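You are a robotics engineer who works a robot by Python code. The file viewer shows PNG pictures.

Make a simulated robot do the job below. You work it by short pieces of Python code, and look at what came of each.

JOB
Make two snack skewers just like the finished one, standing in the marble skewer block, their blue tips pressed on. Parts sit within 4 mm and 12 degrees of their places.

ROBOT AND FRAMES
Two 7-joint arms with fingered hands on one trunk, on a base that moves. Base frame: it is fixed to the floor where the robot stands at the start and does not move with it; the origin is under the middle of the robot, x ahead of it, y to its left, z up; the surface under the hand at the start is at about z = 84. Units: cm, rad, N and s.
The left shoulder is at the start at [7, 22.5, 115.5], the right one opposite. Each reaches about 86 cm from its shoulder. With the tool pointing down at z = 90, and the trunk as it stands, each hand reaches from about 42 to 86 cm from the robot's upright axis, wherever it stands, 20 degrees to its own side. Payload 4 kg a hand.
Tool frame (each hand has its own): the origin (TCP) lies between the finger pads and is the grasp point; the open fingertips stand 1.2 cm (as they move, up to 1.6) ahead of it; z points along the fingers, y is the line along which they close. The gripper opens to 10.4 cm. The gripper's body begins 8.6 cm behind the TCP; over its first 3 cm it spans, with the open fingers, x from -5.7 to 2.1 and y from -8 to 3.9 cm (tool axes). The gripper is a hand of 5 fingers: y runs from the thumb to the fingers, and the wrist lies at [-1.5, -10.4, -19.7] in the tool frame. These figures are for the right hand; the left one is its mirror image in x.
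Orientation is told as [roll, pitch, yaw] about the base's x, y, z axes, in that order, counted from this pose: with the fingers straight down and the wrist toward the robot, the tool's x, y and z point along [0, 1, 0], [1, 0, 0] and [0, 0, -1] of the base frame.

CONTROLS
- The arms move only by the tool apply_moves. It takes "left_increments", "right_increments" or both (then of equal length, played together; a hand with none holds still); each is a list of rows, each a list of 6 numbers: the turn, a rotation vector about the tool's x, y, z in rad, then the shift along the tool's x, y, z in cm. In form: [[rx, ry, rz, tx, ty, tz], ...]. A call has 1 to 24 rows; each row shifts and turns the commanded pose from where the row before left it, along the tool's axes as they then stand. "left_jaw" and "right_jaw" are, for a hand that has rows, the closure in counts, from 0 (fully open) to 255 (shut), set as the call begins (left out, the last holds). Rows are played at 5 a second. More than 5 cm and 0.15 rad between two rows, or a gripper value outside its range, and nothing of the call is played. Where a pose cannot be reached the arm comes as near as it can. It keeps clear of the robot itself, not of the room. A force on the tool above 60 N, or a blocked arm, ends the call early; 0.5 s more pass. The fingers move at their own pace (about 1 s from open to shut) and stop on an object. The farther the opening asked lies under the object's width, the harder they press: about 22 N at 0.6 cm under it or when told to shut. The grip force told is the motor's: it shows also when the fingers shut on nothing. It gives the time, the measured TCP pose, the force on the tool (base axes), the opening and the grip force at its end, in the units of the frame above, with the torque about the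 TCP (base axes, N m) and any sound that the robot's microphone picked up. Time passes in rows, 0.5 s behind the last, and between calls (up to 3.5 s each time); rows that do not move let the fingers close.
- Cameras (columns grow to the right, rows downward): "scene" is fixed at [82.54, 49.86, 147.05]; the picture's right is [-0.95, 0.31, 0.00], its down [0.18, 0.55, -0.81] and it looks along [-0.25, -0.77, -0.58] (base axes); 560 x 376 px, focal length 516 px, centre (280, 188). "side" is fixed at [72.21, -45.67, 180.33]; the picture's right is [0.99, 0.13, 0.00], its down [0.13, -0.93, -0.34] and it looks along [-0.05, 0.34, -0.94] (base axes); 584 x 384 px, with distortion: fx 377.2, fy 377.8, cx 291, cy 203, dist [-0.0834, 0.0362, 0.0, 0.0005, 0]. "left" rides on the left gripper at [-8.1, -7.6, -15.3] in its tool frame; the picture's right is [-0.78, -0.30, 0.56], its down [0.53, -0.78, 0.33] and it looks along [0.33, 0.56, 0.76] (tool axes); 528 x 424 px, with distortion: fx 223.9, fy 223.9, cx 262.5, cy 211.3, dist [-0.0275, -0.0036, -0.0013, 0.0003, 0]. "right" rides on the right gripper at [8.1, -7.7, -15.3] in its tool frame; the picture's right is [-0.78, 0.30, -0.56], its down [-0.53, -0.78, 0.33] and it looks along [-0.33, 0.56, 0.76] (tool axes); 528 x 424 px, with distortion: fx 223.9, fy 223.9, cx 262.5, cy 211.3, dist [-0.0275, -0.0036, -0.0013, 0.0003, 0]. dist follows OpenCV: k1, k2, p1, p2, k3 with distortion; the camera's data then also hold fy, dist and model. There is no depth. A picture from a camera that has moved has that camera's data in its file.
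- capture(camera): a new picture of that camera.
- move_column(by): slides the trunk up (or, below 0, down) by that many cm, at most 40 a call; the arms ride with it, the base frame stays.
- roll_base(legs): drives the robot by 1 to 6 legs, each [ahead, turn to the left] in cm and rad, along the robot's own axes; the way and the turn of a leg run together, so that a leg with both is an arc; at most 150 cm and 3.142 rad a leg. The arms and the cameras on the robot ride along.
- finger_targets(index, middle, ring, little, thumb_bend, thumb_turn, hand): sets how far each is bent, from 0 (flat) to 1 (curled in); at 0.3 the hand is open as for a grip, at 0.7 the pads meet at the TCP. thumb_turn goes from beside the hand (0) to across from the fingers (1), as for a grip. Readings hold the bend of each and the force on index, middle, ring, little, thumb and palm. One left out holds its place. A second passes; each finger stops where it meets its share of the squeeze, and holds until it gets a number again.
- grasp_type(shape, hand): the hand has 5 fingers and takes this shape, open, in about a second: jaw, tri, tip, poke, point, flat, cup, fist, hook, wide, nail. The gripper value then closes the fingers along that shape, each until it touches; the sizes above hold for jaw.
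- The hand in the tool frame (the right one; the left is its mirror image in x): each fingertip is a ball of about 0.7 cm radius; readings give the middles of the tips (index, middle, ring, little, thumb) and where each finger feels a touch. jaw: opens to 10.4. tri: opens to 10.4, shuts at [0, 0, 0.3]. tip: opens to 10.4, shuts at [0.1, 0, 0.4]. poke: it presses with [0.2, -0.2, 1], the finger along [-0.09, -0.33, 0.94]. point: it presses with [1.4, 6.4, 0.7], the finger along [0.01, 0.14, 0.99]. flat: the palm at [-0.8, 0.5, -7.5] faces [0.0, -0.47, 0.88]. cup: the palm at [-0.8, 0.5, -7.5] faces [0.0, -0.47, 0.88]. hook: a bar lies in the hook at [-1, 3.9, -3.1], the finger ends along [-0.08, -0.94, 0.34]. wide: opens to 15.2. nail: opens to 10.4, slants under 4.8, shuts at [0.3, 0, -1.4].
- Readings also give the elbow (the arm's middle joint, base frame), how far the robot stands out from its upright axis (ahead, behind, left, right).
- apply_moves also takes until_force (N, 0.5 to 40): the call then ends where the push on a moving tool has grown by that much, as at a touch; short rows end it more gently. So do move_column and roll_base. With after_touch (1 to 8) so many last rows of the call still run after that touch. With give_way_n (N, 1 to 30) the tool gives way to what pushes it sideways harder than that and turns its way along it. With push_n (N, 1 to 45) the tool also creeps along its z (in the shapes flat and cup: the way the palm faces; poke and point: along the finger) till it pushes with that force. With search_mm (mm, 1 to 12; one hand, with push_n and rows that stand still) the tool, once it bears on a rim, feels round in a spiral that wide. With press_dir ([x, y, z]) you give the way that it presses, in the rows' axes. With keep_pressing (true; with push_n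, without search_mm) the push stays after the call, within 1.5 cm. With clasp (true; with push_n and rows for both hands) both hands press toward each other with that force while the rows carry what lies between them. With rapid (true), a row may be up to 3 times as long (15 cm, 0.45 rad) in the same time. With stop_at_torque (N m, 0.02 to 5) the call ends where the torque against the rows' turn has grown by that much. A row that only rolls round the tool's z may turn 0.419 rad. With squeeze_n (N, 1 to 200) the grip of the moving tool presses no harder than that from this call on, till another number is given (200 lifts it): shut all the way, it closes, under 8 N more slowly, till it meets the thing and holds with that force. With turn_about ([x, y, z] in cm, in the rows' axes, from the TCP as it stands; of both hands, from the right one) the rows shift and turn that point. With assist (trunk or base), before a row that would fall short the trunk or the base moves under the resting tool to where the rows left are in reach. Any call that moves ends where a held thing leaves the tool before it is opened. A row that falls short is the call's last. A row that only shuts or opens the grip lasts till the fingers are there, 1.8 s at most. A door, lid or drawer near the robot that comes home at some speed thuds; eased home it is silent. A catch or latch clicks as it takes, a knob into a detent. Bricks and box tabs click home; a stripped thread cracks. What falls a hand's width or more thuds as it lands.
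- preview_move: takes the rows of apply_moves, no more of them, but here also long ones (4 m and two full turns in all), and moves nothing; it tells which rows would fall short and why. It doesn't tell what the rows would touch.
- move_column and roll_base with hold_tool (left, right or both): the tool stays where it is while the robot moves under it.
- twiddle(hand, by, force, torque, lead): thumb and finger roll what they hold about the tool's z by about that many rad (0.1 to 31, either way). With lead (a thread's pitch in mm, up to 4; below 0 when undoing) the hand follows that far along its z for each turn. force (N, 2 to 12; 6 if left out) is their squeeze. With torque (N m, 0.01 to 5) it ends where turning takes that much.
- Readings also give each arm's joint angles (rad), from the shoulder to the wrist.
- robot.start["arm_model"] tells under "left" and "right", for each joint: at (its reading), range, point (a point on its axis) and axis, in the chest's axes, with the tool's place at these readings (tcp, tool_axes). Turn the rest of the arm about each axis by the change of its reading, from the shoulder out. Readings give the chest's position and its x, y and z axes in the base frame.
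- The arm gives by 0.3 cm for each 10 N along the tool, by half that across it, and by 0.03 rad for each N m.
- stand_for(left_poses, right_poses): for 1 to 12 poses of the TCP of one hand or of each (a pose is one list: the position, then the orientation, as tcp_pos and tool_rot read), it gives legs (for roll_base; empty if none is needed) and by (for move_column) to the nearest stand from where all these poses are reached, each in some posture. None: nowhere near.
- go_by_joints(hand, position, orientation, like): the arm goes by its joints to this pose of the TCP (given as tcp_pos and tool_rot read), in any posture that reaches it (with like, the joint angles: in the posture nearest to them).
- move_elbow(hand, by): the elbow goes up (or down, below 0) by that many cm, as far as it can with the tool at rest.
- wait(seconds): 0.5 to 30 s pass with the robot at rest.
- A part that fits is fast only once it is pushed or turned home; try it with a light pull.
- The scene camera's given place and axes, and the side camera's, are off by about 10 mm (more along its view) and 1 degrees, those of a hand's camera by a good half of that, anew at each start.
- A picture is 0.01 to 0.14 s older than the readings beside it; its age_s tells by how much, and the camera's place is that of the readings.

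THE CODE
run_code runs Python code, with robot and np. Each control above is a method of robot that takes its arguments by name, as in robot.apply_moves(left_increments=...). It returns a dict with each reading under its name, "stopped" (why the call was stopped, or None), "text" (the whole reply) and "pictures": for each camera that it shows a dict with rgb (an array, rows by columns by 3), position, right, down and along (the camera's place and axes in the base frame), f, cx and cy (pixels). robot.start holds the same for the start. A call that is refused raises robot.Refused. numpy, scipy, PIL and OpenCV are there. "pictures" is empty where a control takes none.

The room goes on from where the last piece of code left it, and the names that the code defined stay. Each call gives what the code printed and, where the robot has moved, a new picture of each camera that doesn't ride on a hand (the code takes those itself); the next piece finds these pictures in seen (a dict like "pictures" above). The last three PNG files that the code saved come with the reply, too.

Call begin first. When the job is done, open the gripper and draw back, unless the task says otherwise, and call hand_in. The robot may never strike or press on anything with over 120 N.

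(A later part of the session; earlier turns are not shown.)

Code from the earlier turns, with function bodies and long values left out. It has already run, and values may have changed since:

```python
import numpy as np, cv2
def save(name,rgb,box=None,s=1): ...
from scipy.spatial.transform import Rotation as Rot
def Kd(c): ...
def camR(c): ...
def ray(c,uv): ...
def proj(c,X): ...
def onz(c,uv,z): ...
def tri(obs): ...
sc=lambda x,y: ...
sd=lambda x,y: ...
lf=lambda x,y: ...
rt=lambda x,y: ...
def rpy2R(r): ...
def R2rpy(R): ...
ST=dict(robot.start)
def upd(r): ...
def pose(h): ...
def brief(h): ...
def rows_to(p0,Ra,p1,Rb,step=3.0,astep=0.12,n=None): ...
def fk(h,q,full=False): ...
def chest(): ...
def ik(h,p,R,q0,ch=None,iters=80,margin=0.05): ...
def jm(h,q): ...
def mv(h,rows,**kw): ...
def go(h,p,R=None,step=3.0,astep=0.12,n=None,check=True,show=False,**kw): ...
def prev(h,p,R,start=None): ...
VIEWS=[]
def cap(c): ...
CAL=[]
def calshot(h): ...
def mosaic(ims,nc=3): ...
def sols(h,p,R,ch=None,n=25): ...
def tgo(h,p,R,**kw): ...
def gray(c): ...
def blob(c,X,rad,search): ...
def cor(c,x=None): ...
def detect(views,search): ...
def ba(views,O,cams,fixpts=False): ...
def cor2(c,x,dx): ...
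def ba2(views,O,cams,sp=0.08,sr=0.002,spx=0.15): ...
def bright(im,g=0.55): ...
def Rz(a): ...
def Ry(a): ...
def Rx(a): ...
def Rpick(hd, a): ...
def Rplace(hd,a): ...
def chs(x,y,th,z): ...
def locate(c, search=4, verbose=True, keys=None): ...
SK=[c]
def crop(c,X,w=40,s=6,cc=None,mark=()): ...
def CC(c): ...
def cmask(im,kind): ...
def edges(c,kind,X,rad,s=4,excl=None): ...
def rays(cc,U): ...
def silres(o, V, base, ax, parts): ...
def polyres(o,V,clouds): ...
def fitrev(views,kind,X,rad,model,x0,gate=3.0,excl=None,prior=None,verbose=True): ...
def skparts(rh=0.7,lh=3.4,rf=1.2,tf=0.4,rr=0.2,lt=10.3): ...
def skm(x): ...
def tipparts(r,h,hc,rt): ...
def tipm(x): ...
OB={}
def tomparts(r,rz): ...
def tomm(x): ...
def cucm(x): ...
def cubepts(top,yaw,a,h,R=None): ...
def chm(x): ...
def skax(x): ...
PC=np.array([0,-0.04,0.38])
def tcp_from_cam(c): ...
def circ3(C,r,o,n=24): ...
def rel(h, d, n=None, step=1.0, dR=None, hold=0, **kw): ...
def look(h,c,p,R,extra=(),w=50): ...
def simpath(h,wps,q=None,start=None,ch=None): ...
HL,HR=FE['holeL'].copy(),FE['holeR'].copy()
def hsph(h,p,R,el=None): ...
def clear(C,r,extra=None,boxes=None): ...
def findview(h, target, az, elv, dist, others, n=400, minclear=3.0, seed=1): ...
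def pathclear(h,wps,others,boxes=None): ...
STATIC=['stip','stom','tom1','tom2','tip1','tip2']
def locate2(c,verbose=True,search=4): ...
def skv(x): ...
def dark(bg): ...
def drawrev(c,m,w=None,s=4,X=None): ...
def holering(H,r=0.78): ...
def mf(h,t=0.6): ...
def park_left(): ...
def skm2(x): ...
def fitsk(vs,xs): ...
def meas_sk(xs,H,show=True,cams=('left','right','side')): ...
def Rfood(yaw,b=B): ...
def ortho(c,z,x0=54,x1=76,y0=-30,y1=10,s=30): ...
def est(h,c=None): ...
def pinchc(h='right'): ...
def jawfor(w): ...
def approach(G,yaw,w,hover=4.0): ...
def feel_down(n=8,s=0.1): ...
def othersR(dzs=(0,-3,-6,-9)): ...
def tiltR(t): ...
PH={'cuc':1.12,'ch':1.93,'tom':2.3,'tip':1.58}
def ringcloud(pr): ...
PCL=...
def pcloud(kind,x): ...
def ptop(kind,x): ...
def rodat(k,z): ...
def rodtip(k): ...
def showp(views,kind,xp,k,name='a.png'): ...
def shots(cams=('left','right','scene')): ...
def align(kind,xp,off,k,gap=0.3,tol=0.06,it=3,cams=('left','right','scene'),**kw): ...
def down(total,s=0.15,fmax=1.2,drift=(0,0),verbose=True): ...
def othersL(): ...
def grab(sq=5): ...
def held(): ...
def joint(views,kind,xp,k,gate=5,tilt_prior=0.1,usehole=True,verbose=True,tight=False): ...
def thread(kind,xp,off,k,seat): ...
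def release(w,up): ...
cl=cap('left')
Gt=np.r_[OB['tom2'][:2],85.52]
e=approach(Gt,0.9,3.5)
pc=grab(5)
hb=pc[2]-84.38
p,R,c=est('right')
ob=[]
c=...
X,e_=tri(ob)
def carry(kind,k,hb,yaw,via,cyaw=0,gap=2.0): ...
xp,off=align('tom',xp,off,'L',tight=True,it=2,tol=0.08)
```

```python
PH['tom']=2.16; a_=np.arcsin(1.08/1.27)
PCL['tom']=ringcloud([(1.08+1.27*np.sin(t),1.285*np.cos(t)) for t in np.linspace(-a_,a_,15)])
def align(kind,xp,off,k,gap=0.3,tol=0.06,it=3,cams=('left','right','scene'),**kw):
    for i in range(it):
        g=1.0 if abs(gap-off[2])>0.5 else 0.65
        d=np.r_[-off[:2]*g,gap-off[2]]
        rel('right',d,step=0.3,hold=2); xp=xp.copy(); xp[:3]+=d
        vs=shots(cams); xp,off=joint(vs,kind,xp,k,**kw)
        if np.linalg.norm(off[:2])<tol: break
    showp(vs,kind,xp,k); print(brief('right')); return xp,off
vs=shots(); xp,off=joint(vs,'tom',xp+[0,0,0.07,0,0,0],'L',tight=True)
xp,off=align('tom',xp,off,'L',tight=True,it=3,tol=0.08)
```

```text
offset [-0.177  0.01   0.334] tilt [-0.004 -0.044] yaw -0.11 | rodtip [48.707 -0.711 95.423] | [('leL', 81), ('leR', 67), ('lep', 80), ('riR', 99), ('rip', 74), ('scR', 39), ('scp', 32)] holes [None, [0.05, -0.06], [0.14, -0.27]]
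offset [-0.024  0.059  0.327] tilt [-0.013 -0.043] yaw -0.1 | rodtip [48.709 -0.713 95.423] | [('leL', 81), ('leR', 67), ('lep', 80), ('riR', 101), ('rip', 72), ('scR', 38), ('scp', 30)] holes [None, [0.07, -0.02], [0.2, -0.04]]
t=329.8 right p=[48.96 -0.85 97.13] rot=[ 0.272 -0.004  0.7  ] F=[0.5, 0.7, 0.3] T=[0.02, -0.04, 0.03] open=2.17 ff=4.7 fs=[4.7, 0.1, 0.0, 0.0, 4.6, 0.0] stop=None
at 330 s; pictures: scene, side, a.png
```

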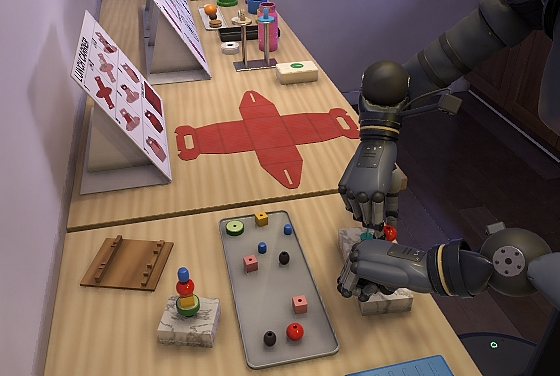

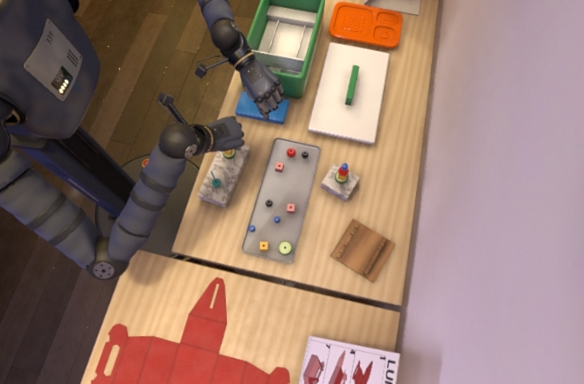

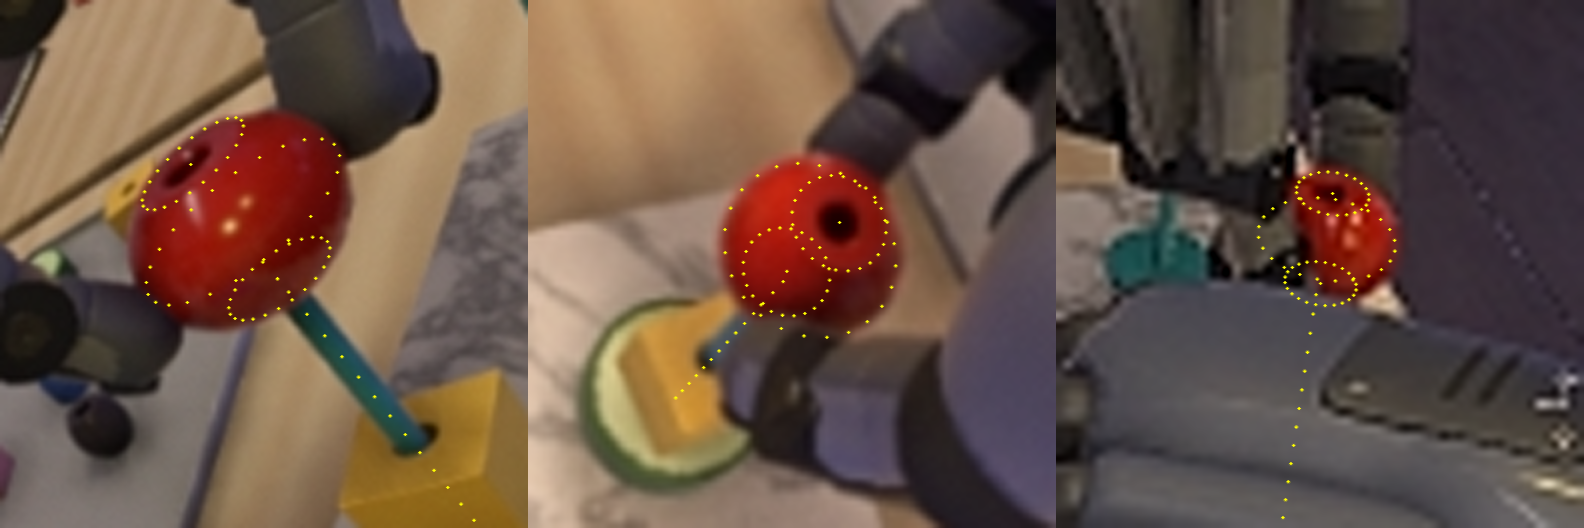

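```python
xp,ok=thread('tom',xp,off*[0.5,0.3,1],'L',91.65)
vs=shots(); [locate2(v,False) for v in vs[:2]]; showp(vs,'tom',xp,'L')
```

```text
0.2 [48.88, -0.7, 96.95] [-0.04  0.21  0.05] [4.7, 4.6] 2.19  []
0.4 [48.88, -0.72, 96.77] [ 0.06 -0.22 -0.2 ] [4.8, 4.7] 2.19  []
0.6 [48.74, -0.8, 96.72] [-0.13  0.   -0.23] [4.7, 4.7] 2.19  []
0.8 [48.8, -0.9, 96.49] [ 0.17 -0.19 -0.17] [4.7, 4.6] 2.19  []
0.93 [48.85, -0.89, 96.28] [-0.01  0.13  0.04] [4.4, 4.5] 2.08  []
0.5 [48.79, -1.01, 95.71] [-0.22 -0.04  0.23] [4.5, 4.5] 2.08  []
1.0 [48.81, -0.97, 95.17] [-0.2  -0.03 -0.04] [5.1, 5.1] 2.11  []
1.5 [48.91, -0.75, 94.73] [-0.09 -0.33 -0.06] [4.9, 5.0] 2.13  []
0.75 [48.83, -0.86, 94.06] [-0.13  0.32 -0.08] [4.7, 4.7] 2.16  []
1.37 [48.76, -0.79, 93.44] [-0.22  0.05 -0.03] [4.7, 4.7] 2.16  []
0.15 [48.82, -0.83, 93.29] [ 0.   -0.26  0.05] [4.6, 4.7] 2.16  []
0.3 [48.82, -0.79, 93.15] [-0.24 -0.21  1.11] [4.7, 4.9] 2.17  []
bottom now 91.77012555018923 contact True
at 348 s; pictures: scene, side, a.png
```

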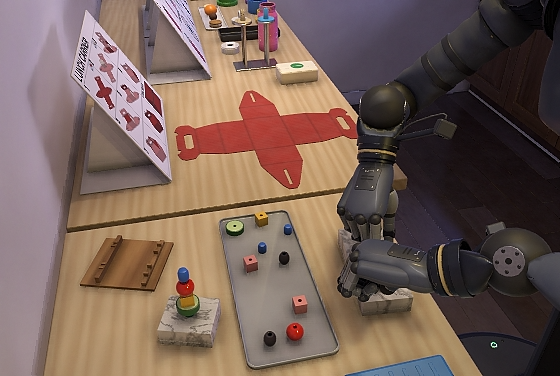

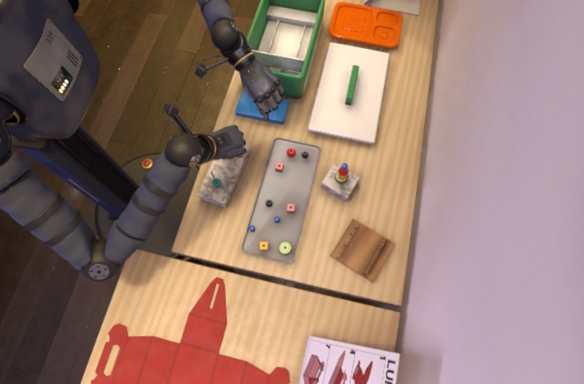

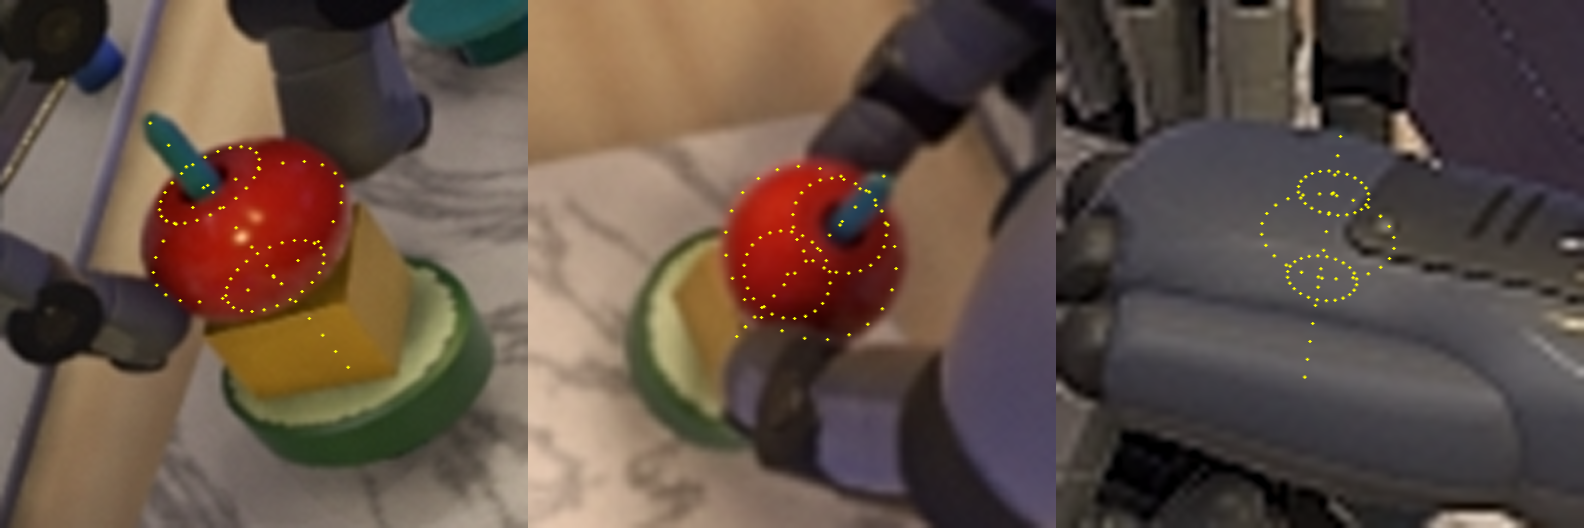

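```python
release(3.8,7.0)
cl=cap('left'); locate2(cl); save('b.png',crop(cl,HL+[0,0,5],100,4))
Gp=np.r_[OB['tip1'][:2],85.42]
tgo('right',[57,-8,101],Rfood(0.5))
e=approach(Gp,0.25,2.6)
rel('right',e*[0.7,0.7,1]+[0,0,0.05],n=2,hold=2)
p,R,c=est('right'); print(Gp-(p+R@pinchc()),brief('right')); save('a.png',look('right',c,p,R,[Gp[None]]))
```

```text
t=353.5 right p=[ 48.85  -0.86 100.08] rot=[ 0.272 -0.004  0.7  ] F=[-0.2, 0.1, 0.4] T=[0.04, -0.02, 0.01] open=3.75 ff=0.0 fs=[0.0, 0.1, 0.0, 0.0, 0.1, 0.0] stop=None
left 170 dx [ 2.342 -0.058  0.355] [ 0.005 -0.059 -0.07 ] {'ch2': 0.09, 'ham1': 0.02} ['stip', 'stom', 'tom1', 'tip1', 'tip2']
hover error [-0.207  0.042 -4.039] 2.35 [0.6, 0.55, -0.557, 1.599, 0.808, -1.155, 0.344]
low error [ 0.049  0.083 -0.637] t=359.6 right p=[ 64.22 -16.48  86.28] rot=[ 0.259 -0.004  0.245] F=[1.0, 0.3, 0.1] T=[0.02, 0.04, 0.04] open=2.35 ff=0.1 fs=[0.1, 0.0, 0.0, 0.0, 0.0, 0.0] stop=None
[-0.002  0.014 -0.079] t=360.5 right p=[ 64.23 -16.45  85.81] rot=[ 0.259 -0.006  0.245] F=[0.7, -0.2, 0.1] T=[0.02, 0.0, 0.0] open=2.35 ff=0.1 fs=[0.0, 0.1, 0.0, 0.1, 0.0, 0.0] stop=None
at 361 s; pictures: scene, side, b.png, a.png
```

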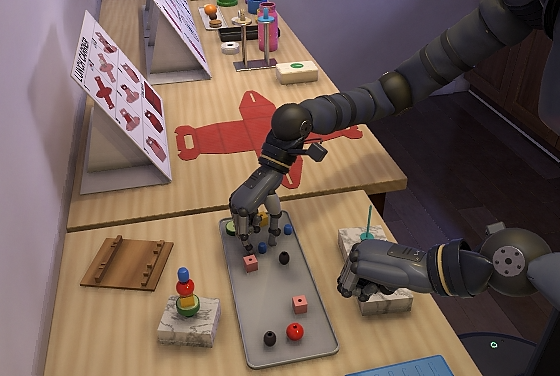

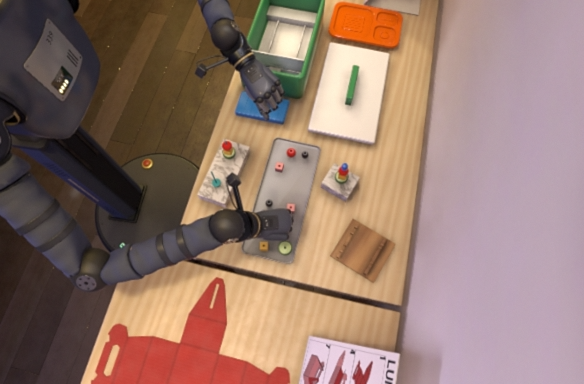

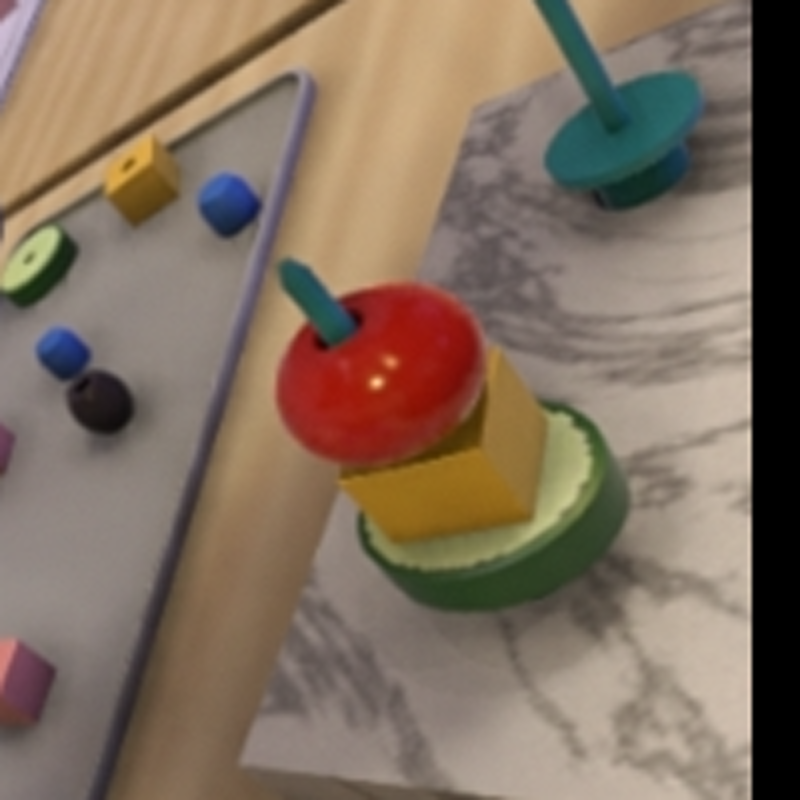

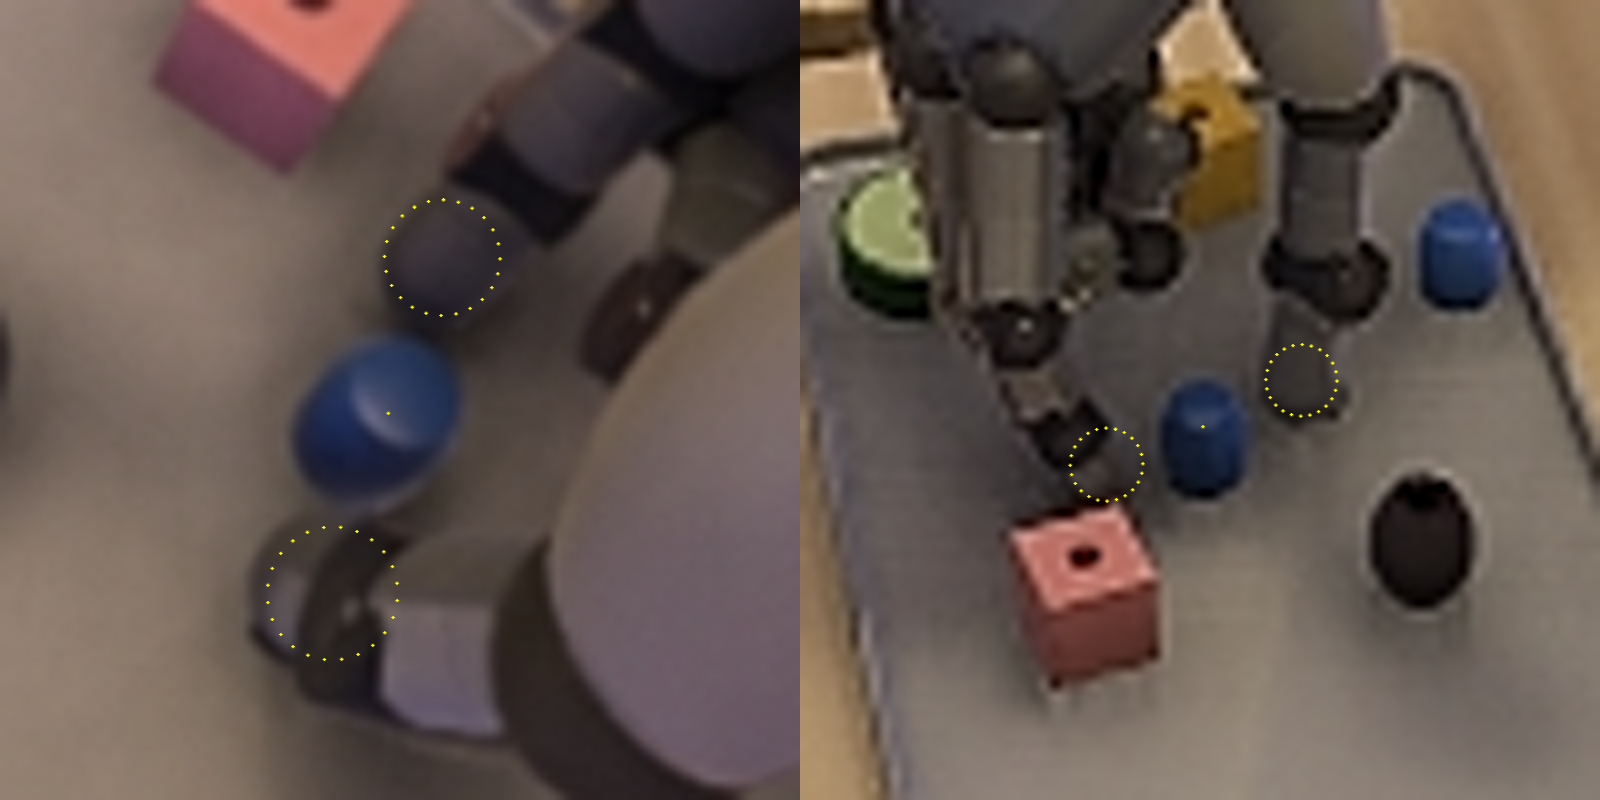

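```python
hit=feel_down(2,0.07)
if hit: rel('right',[0,0,0.06],n=1,hold=1)
STATIC.remove('tip1')
pc=grab(5); print('pinch',pc); hb=pc[2]-84.43
p,R,c=est('right'); save('a.png',look('right',c,p,R))
```

```text
[64.26, -16.39, 85.83] [0.34, 0.08, 0.62] [0.1, 0.0, 0.0, 0.1, 0.0, 0.0] [-0.03, 2.04, 0.36] [-0.11, -2.1, 0.34]
[64.25, -16.38, 85.83] [-0.03, -0.77, 0.13] [0.0, 0.0, 0.0, 0.1, 0.0, 0.0] [-0.03, 2.04, 0.36] [-0.11, -2.1, 0.34]
t=364.1 right p=[ 64.26 -16.39  85.82] rot=[ 0.259 -0.006  0.245] F=[0.1, -0.1, -0.3] T=[-0.04, -0.01, 0.01] open=1.0 ff=4.8 fs=[5.8, 0.0, 0.1, 0.0, 5.7, 0.0] stop=None [[0.1, 0.81, 0.36], None, None, None, [0.04, -0.76, 0.24]]
t=365.2 right p=[ 64.19 -16.34  86.8 ] rot=[ 0.259 -0.006  0.245] F=[0.2, 0.5, -0.1] T=[0.0, -0.02, 0.01] open=1.0 ff=4.8 fs=[5.9, 0.1, 0.0, 0.0, 5.9, 0.0] stop=None [[0.11, 0.78, 0.34], None, None, None, [-0.02, -0.82, 0.36]]
pinch [ 64.213 -16.232  85.385]
at 365 s; pictures: scene, side, a.png
```

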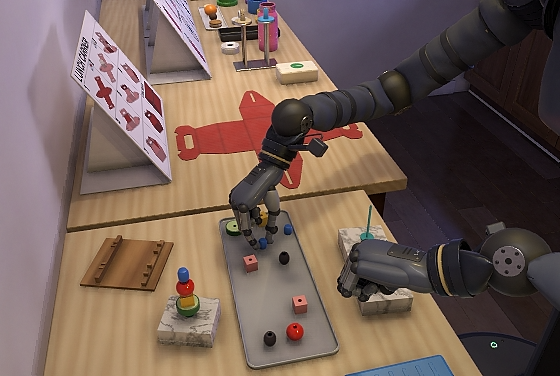

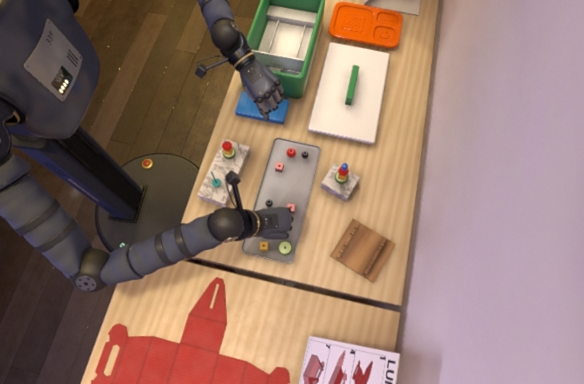

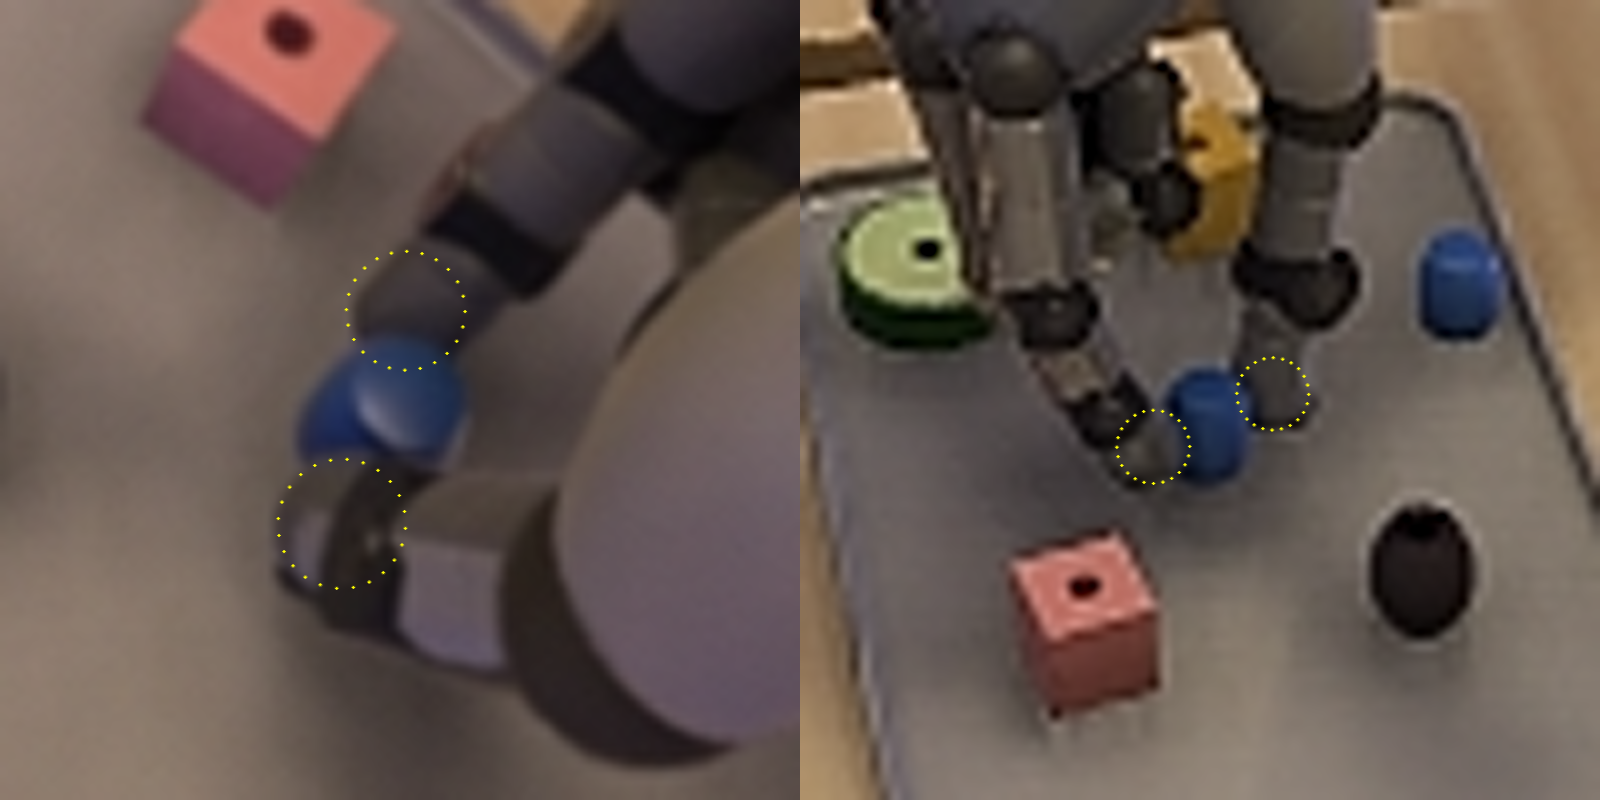

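```python
def carry_tip(k,hb,yaw,via):
    R=Rfood(yaw); T=rodtip(k)
    rel('right',[0,0,6],step=1.0)
    tgo('right',via,Rfood((R2rpy(pose('right')[1])[2]+yaw)/2),step=1.5,astep=0.06)
    side=Rz(yaw)@np.array([0,-2.0,0])
    tgo('right',T+side+[0,0,hb+1.2]-R@PC,R,step=1.5,astep=0.07); mv('right',[[0]*6]*2); print(brief('right'))
    vs=shots(); p,R=pose('right')
    xp,off=joint(vs,'tip',np.r_[p+R@pinchc()-[0,0,hb],0,0,0],k,gate=7,tilt_prior=0.15)
    cl_=pcloud('tip',xp); mk=[cl_[::2],np.array([rodat(k,z) for z in np.linspace(93,rodtip(k)[2],8)]),xp[None,:3]]
    save('b.png',np.hstack([crop(c,(xp[:3]+rodtip(k))/2,*{'left':(66,4),'right':(44,6),'scene':(33,8)}[c['cam']],mark=mk) for c in vs]))
    return xp,off
xp,off=carry_tip('L',hb,0.55,[58,-9,100.5])
```

```text
t=371.4 right p=[50.02 -2.36 98.09] rot=[0.262 0.001 0.547] F=[0.2, -0.4, 0.1] T=[0.0, -0.01, -0.04] open=1.0 ff=4.9 fs=[5.7, 0.0, 0.0, 0.0, 5.8, 0.1] stop=None
offset [ 1.196 -1.721  1.248] tilt [-0.06   0.035] yaw -0.04 | rodtip [48.705 -0.736 95.43 ] | [('leL', 47), ('leR', 67), ('lep', 77), ('riL', 15), ('riR', 90), ('rip', 35), ('scR', 33), ('scp', 22)] holes [None, None, None]
at 371 s; pictures: scene, side, b.png
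```

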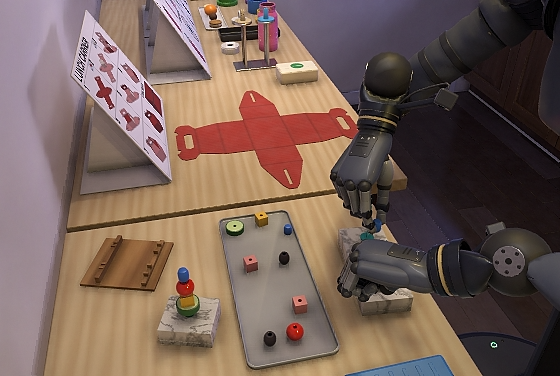

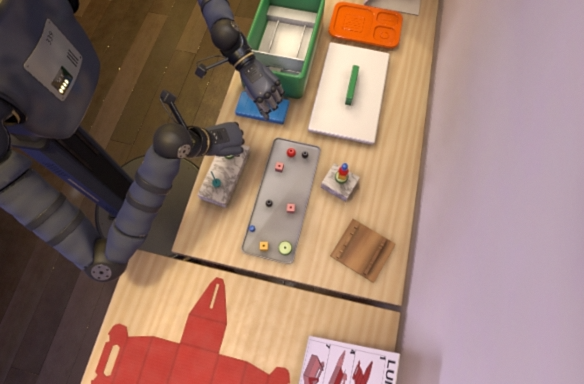

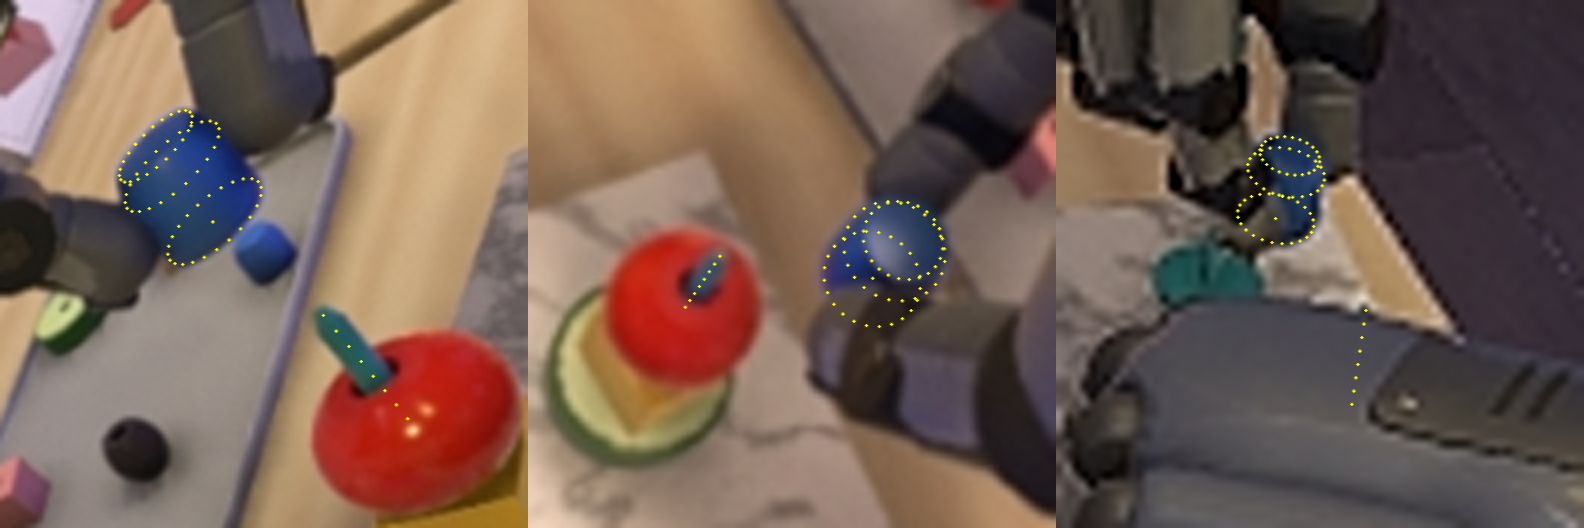

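```python
def level(xp,gain=0.85):
    w=np.array([xp[4],-xp[3],0])*gain; p,R=pose('right'); Rw=Rot.from_rotvec(w).as_matrix()
    d=(xp[:3]+Rw@(p-xp[:3]))-p
    rel('right',d,n=3,dR=w,hold=1); xp=xp.copy(); xp[3:5]*=(1-gain); return xp
xp=level(xp)
xp,off=align('tip',xp,off,'L',gap=1.2,tight=True,it=1,tilt_prior=0.1)
xp,off=align('tip',xp,off,'L',gap=0.25,tight=True,it=3,tol=0.05,tilt_prior=0.1)
```

```text
offset [ 0.373 -0.708  1.161] tilt [-0.007  0.062] yaw -0.06 | rodtip [48.689 -0.701 95.435] | [('leL', 48), ('leR', 67), ('lep', 76), ('riL', 15), ('riR', 90), ('rip', 34), ('scR', 48), ('scp', 22)] holes [None, None, None]
t=373.8 right p=[49.21 -1.44 97.87] rot=[0.31  0.03  0.546] F=[-0.7, -1.0, -0.7] T=[0.0, 0.0, -0.04] open=1.0 ff=4.7 fs=[5.7, 0.1, 0.0, 0.1, 5.8, 0.0] stop=None
offset [0.059 0.118 0.353] tilt [-0.017  0.058] yaw -0.19 | rodtip [48.702 -0.711 95.441] | [('leL', 50), ('leR', 68), ('lep', 79), ('riR', 102), ('rip', 35), ('scR', 40), ('scp', 21)] holes [None, None, None]
offset [0.047 0.05  0.231] tilt [-0.035  0.048] yaw -0.45 | rodtip [48.708 -0.732 95.45 ] | [('leL', 52), ('leR', 68), ('lep', 77), ('riR', 101), ('rip', 36), ('scR', 38), ('scp', 20)] holes [None, None, None]
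offset [-0.018  0.173  0.165] tilt [-0.006  0.058] yaw -0.43 | rodtip [48.707 -0.738 95.452] | [('leL', 51), ('leR', 68), ('lep', 76), ('riR', 101), ('rip', 35), ('scR', 37), ('scp', 20)] holes [None, None, None]
t=377.0 right p=[48.71 -0.65 96.97] rot=[0.309 0.029 0.545] F=[-0.2, 0.2, -0.1] T=[-0.01, -0.01, 0.0] open=0.73 ff=4.6 fs=[5.7, 0.0, 0.0, 0.1, 5.9, 0.0] stop=None
at 377 s; pictures: scene, side, a.png
```

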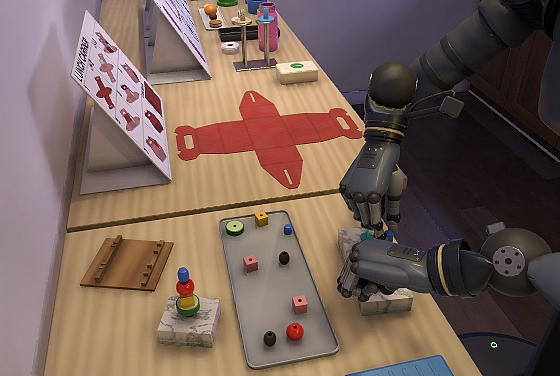

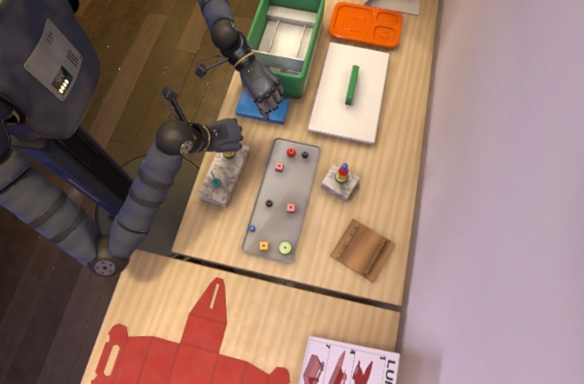

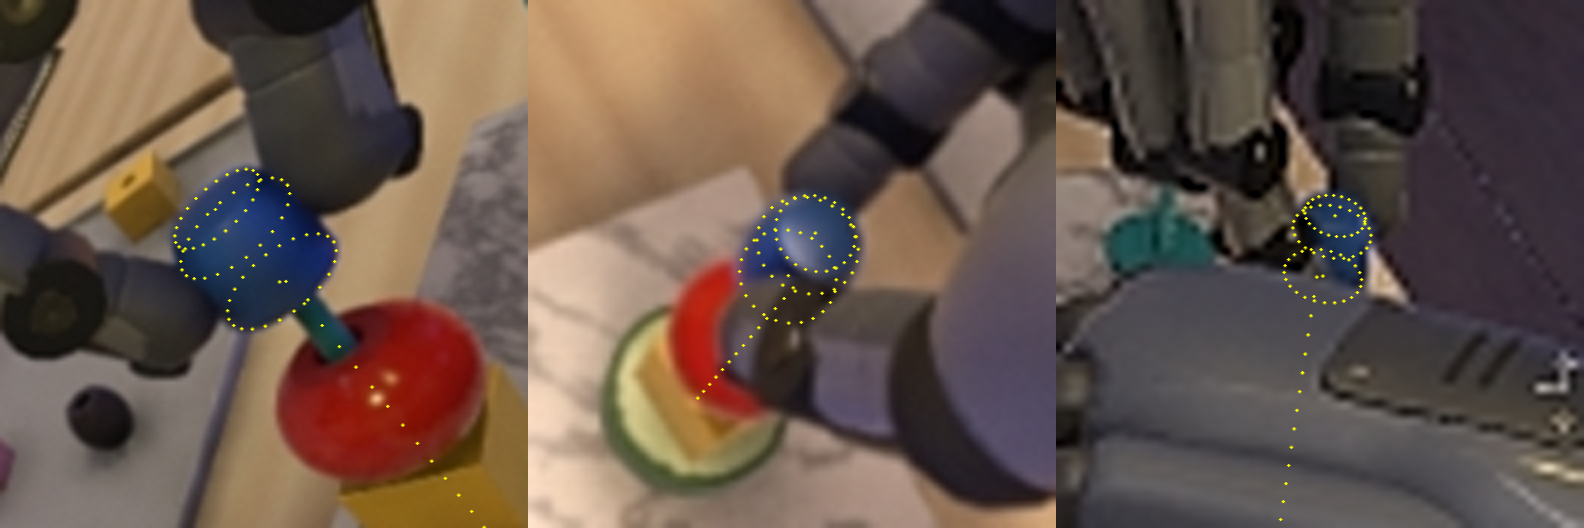

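```python
print(ST['right_fingertips'],ST.get('right_touch'))
xp,off=align('tip',xp,off,'L',gap=0.2,tight=True,it=3,tol=0.06,tilt_prior=0.1)
vs=VIEWS[-3:]
mk=[pcloud('tip',xp)[::2],np.array([rodat('L',z) for z in np.linspace(94,rodtip('L')[2],6)]),xp[None,:3]]
save('a.png',np.hstack([crop(vs[0],xp[:3]+[0,0,.3],40,10,mark=mk),crop(vs[1],xp[:3]+[0,0,.3],25,16,mark=mk)]))
```

```text
[[0.0, 1.35, 0.47], [-0.77, -0.19, -5.71], [-2.5, -0.51, -6.41], [-3.67, -0.62, -6.93], [0.04, -1.26, 0.4]] [[0.08, 0.76, 0.27], None, None, None, [0.07, -0.73, 0.42]]
offset [-0.035  0.092  0.153] tilt [-0.008  0.072] yaw -0.55 | rodtip [48.707 -0.741 95.453] | [('leL', 43), ('leR', 68), ('lep', 73), ('riR', 101), ('rip', 33), ('scR', 37), ('scp', 20)] holes [None, None, None]
offset [-0.1   -0.016  0.293] tilt [-0.006  0.071] yaw -0.48 | rodtip [48.708 -0.745 95.454] | [('leL', 51), ('leR', 68), ('lep', 70), ('riR', 98), ('rip', 34), ('scR', 36), ('scp', 20)] holes [None, None, None]
offset [ 0.012 -0.06   0.186] tilt [0.001 0.067] yaw -0.38 | rodtip [48.707 -0.74  95.451] | [('leL', 52), ('leR', 67), ('lep', 76), ('riR', 101), ('rip', 35), ('scR', 37), ('scp', 21)] holes [None, None, None]
t=379.2 right p=[48.94 -0.88 96.92] rot=[0.309 0.029 0.545] F=[0.0, -0.8, 0.9] T=[-0.01, 0.01, 0.0] open=0.89 ff=5.5 fs=[5.7, 0.0, 0.1, 0.1, 5.7, 0.0] stop=None
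at 379 s; pictures: scene, side, a.png
```

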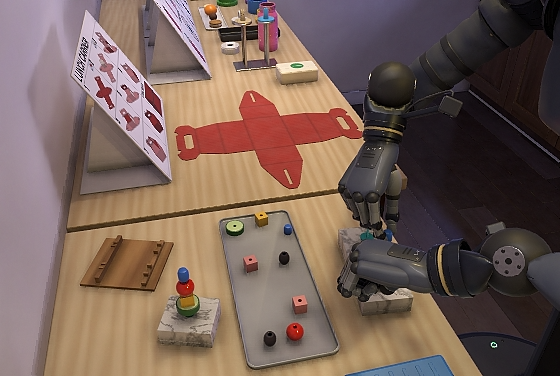

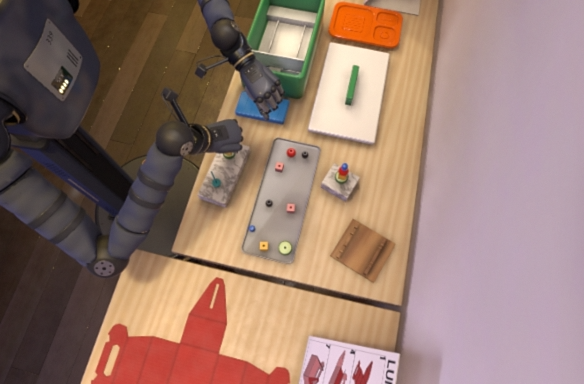

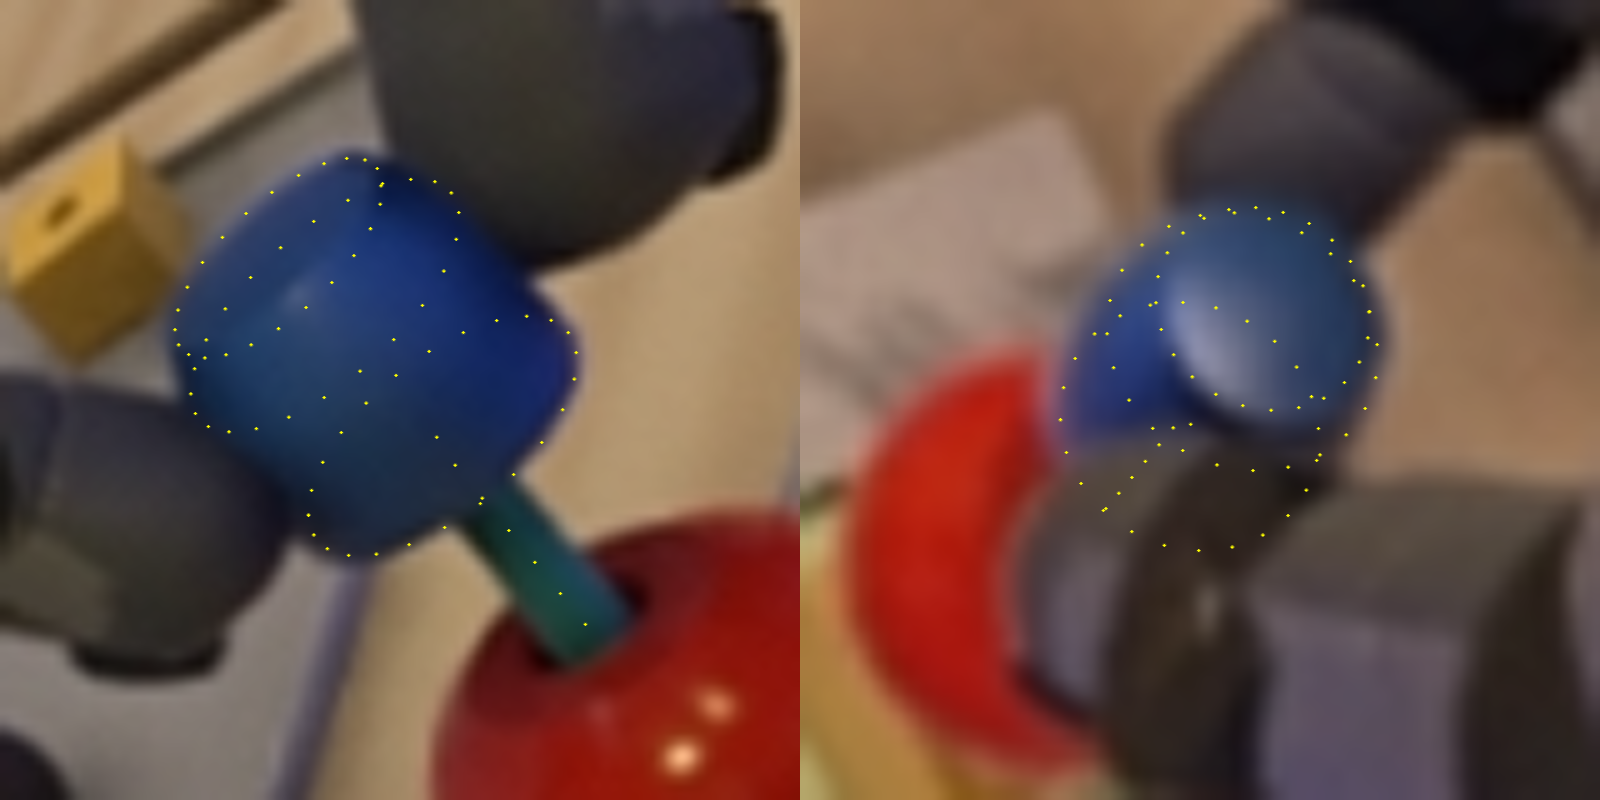

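```python
rel('right',[0,0.03,0],n=1)
dz,hit=down(1.05,0.13,1.5)
xp[2]-=dz; vs=shots(); xp,off=joint(vs,'tip',xp,'L',tight=True); print(xp)
def showtip(vs,xp,k):
    mk=[pcloud('tip',xp)[::2],np.array([rodat(k,z) for z in np.linspace(94,rodtip(k)[2],6)]),xp[None,:3]]
    save('a.png',np.hstack([crop(vs[0],xp[:3]+[0,0,.3],40,10,mark=mk),crop(vs[1],xp[:3]+[0,0,.3],25,16,mark=mk)]))
showtip(vs,xp,'L')
```

```text
0.13 [48.84, -0.86, 96.99] [-0.2   0.1   0.03] [5.7, 5.8] 0.89  []
0.26 [48.89, -0.74, 96.72] [ 0.12 -0.34  0.32] [5.7, 5.8] 0.9  []
0.39 [48.92, -0.76, 96.69] [ 0.28 -0.19  0.92] [5.8, 5.8] 0.9  []
0.52 [48.71, -0.7, 96.63] [-0.08 -0.41  2.  ] [5.8, 6.1] 0.83  []
offset [-0.041  0.053 -0.149] tilt [-0.02   0.074] yaw -0.31 | rodtip [48.706 -0.739 95.451] | [('leL', 37), ('leR', 70), ('lep', 69), ('riR', 103), ('rip', 34), ('scR', 30), ('scp', 18)] holes [None, None, None]
[48.665 -0.687 95.302 -0.02   0.074 -0.312]
at 384 s; pictures: scene, side, a.png
```

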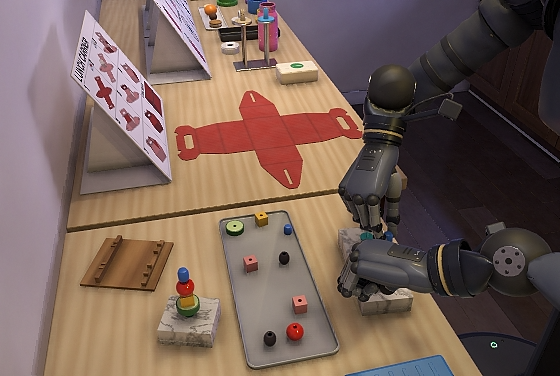

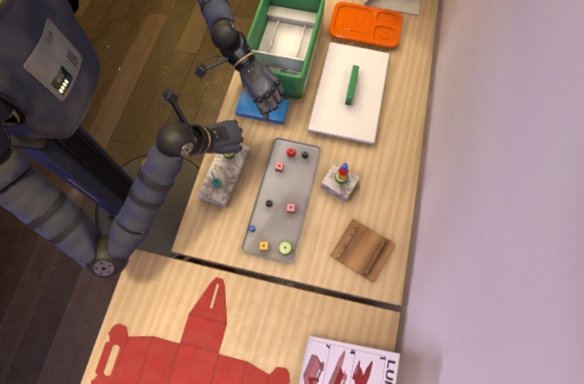

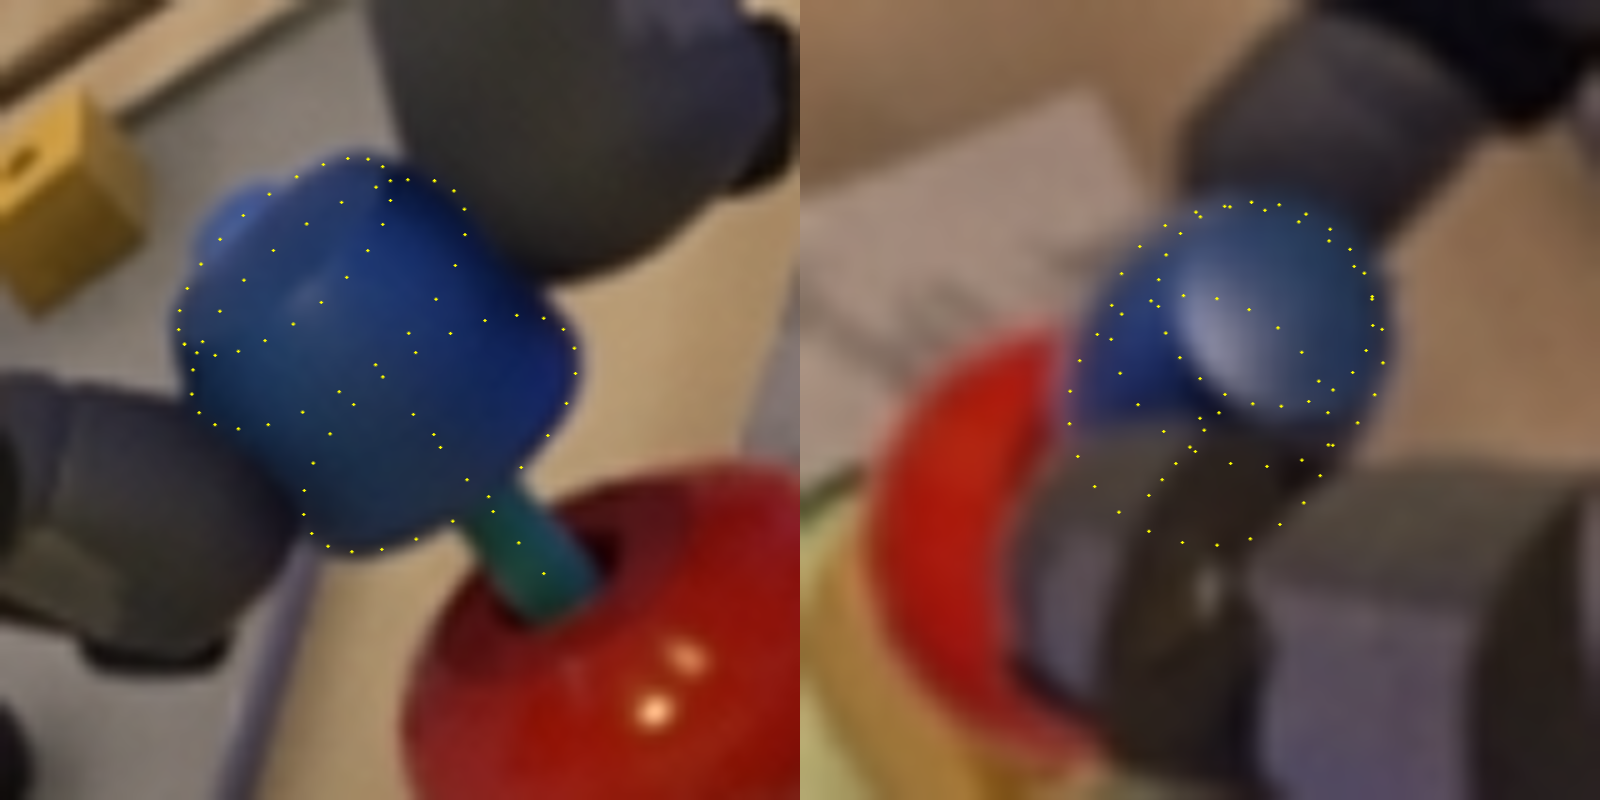

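```python
r=mv('right',[[0]*6]*3,right_jaw=255,squeeze_n=10); print(brief('right'),r.get('right_mean force'),ST.get('right_touch'))
dz,hit=down(0.39,0.13,7)
xp[2]-=dz*0.6; vs=shots(); xp,off=joint(vs,'tip',xp,'L',tight=True); print(xp,ST.get('right_touch')); showtip(vs,xp,'L')
```

```text
t=384.6 right p=[48.71 -0.69 96.63] rot=[0.31  0.03  0.547] F=[0.1, 0.6, 1.4] T=[0.02, 0.02, 0.01] open=0.61 ff=9.9 fs=[9.8, 0.0, 0.1, 0.1, 10.3, 0.1] stop=None [-0.31, -0.03, 1.96] [[0.14, 0.69, 0.43], None, None, None, [0.15, -0.79, 0.25]]
0.13 [48.79, -0.97, 96.5] [-0.01  0.05  2.42] [10.0, 10.4] 0.6  []
0.26 [48.84, -0.82, 96.42] [0.01 0.01 3.85] [10.0, 10.4] 0.6  []
0.39 [48.93, -0.85, 96.27] [-0.18 -0.1   4.07] [11.0, 11.0] 0.78  []
offset [ 0.037 -0.133 -0.333] tilt [-0.042  0.074] yaw -0.33 | rodtip [48.683 -0.749 95.451] | [('leL', 32), ('leR', 67), ('lep', 69), ('riR', 105), ('rip', 34), ('scR', 31), ('scp', 18)] holes [None, None, None]
[48.72  -0.882 95.119 -0.042  0.074 -0.325] [[0.14, 0.78, 0.3], None, None, None, [0.08, -0.79, 0.3]]
at 388 s; pictures: scene, side, a.png
```

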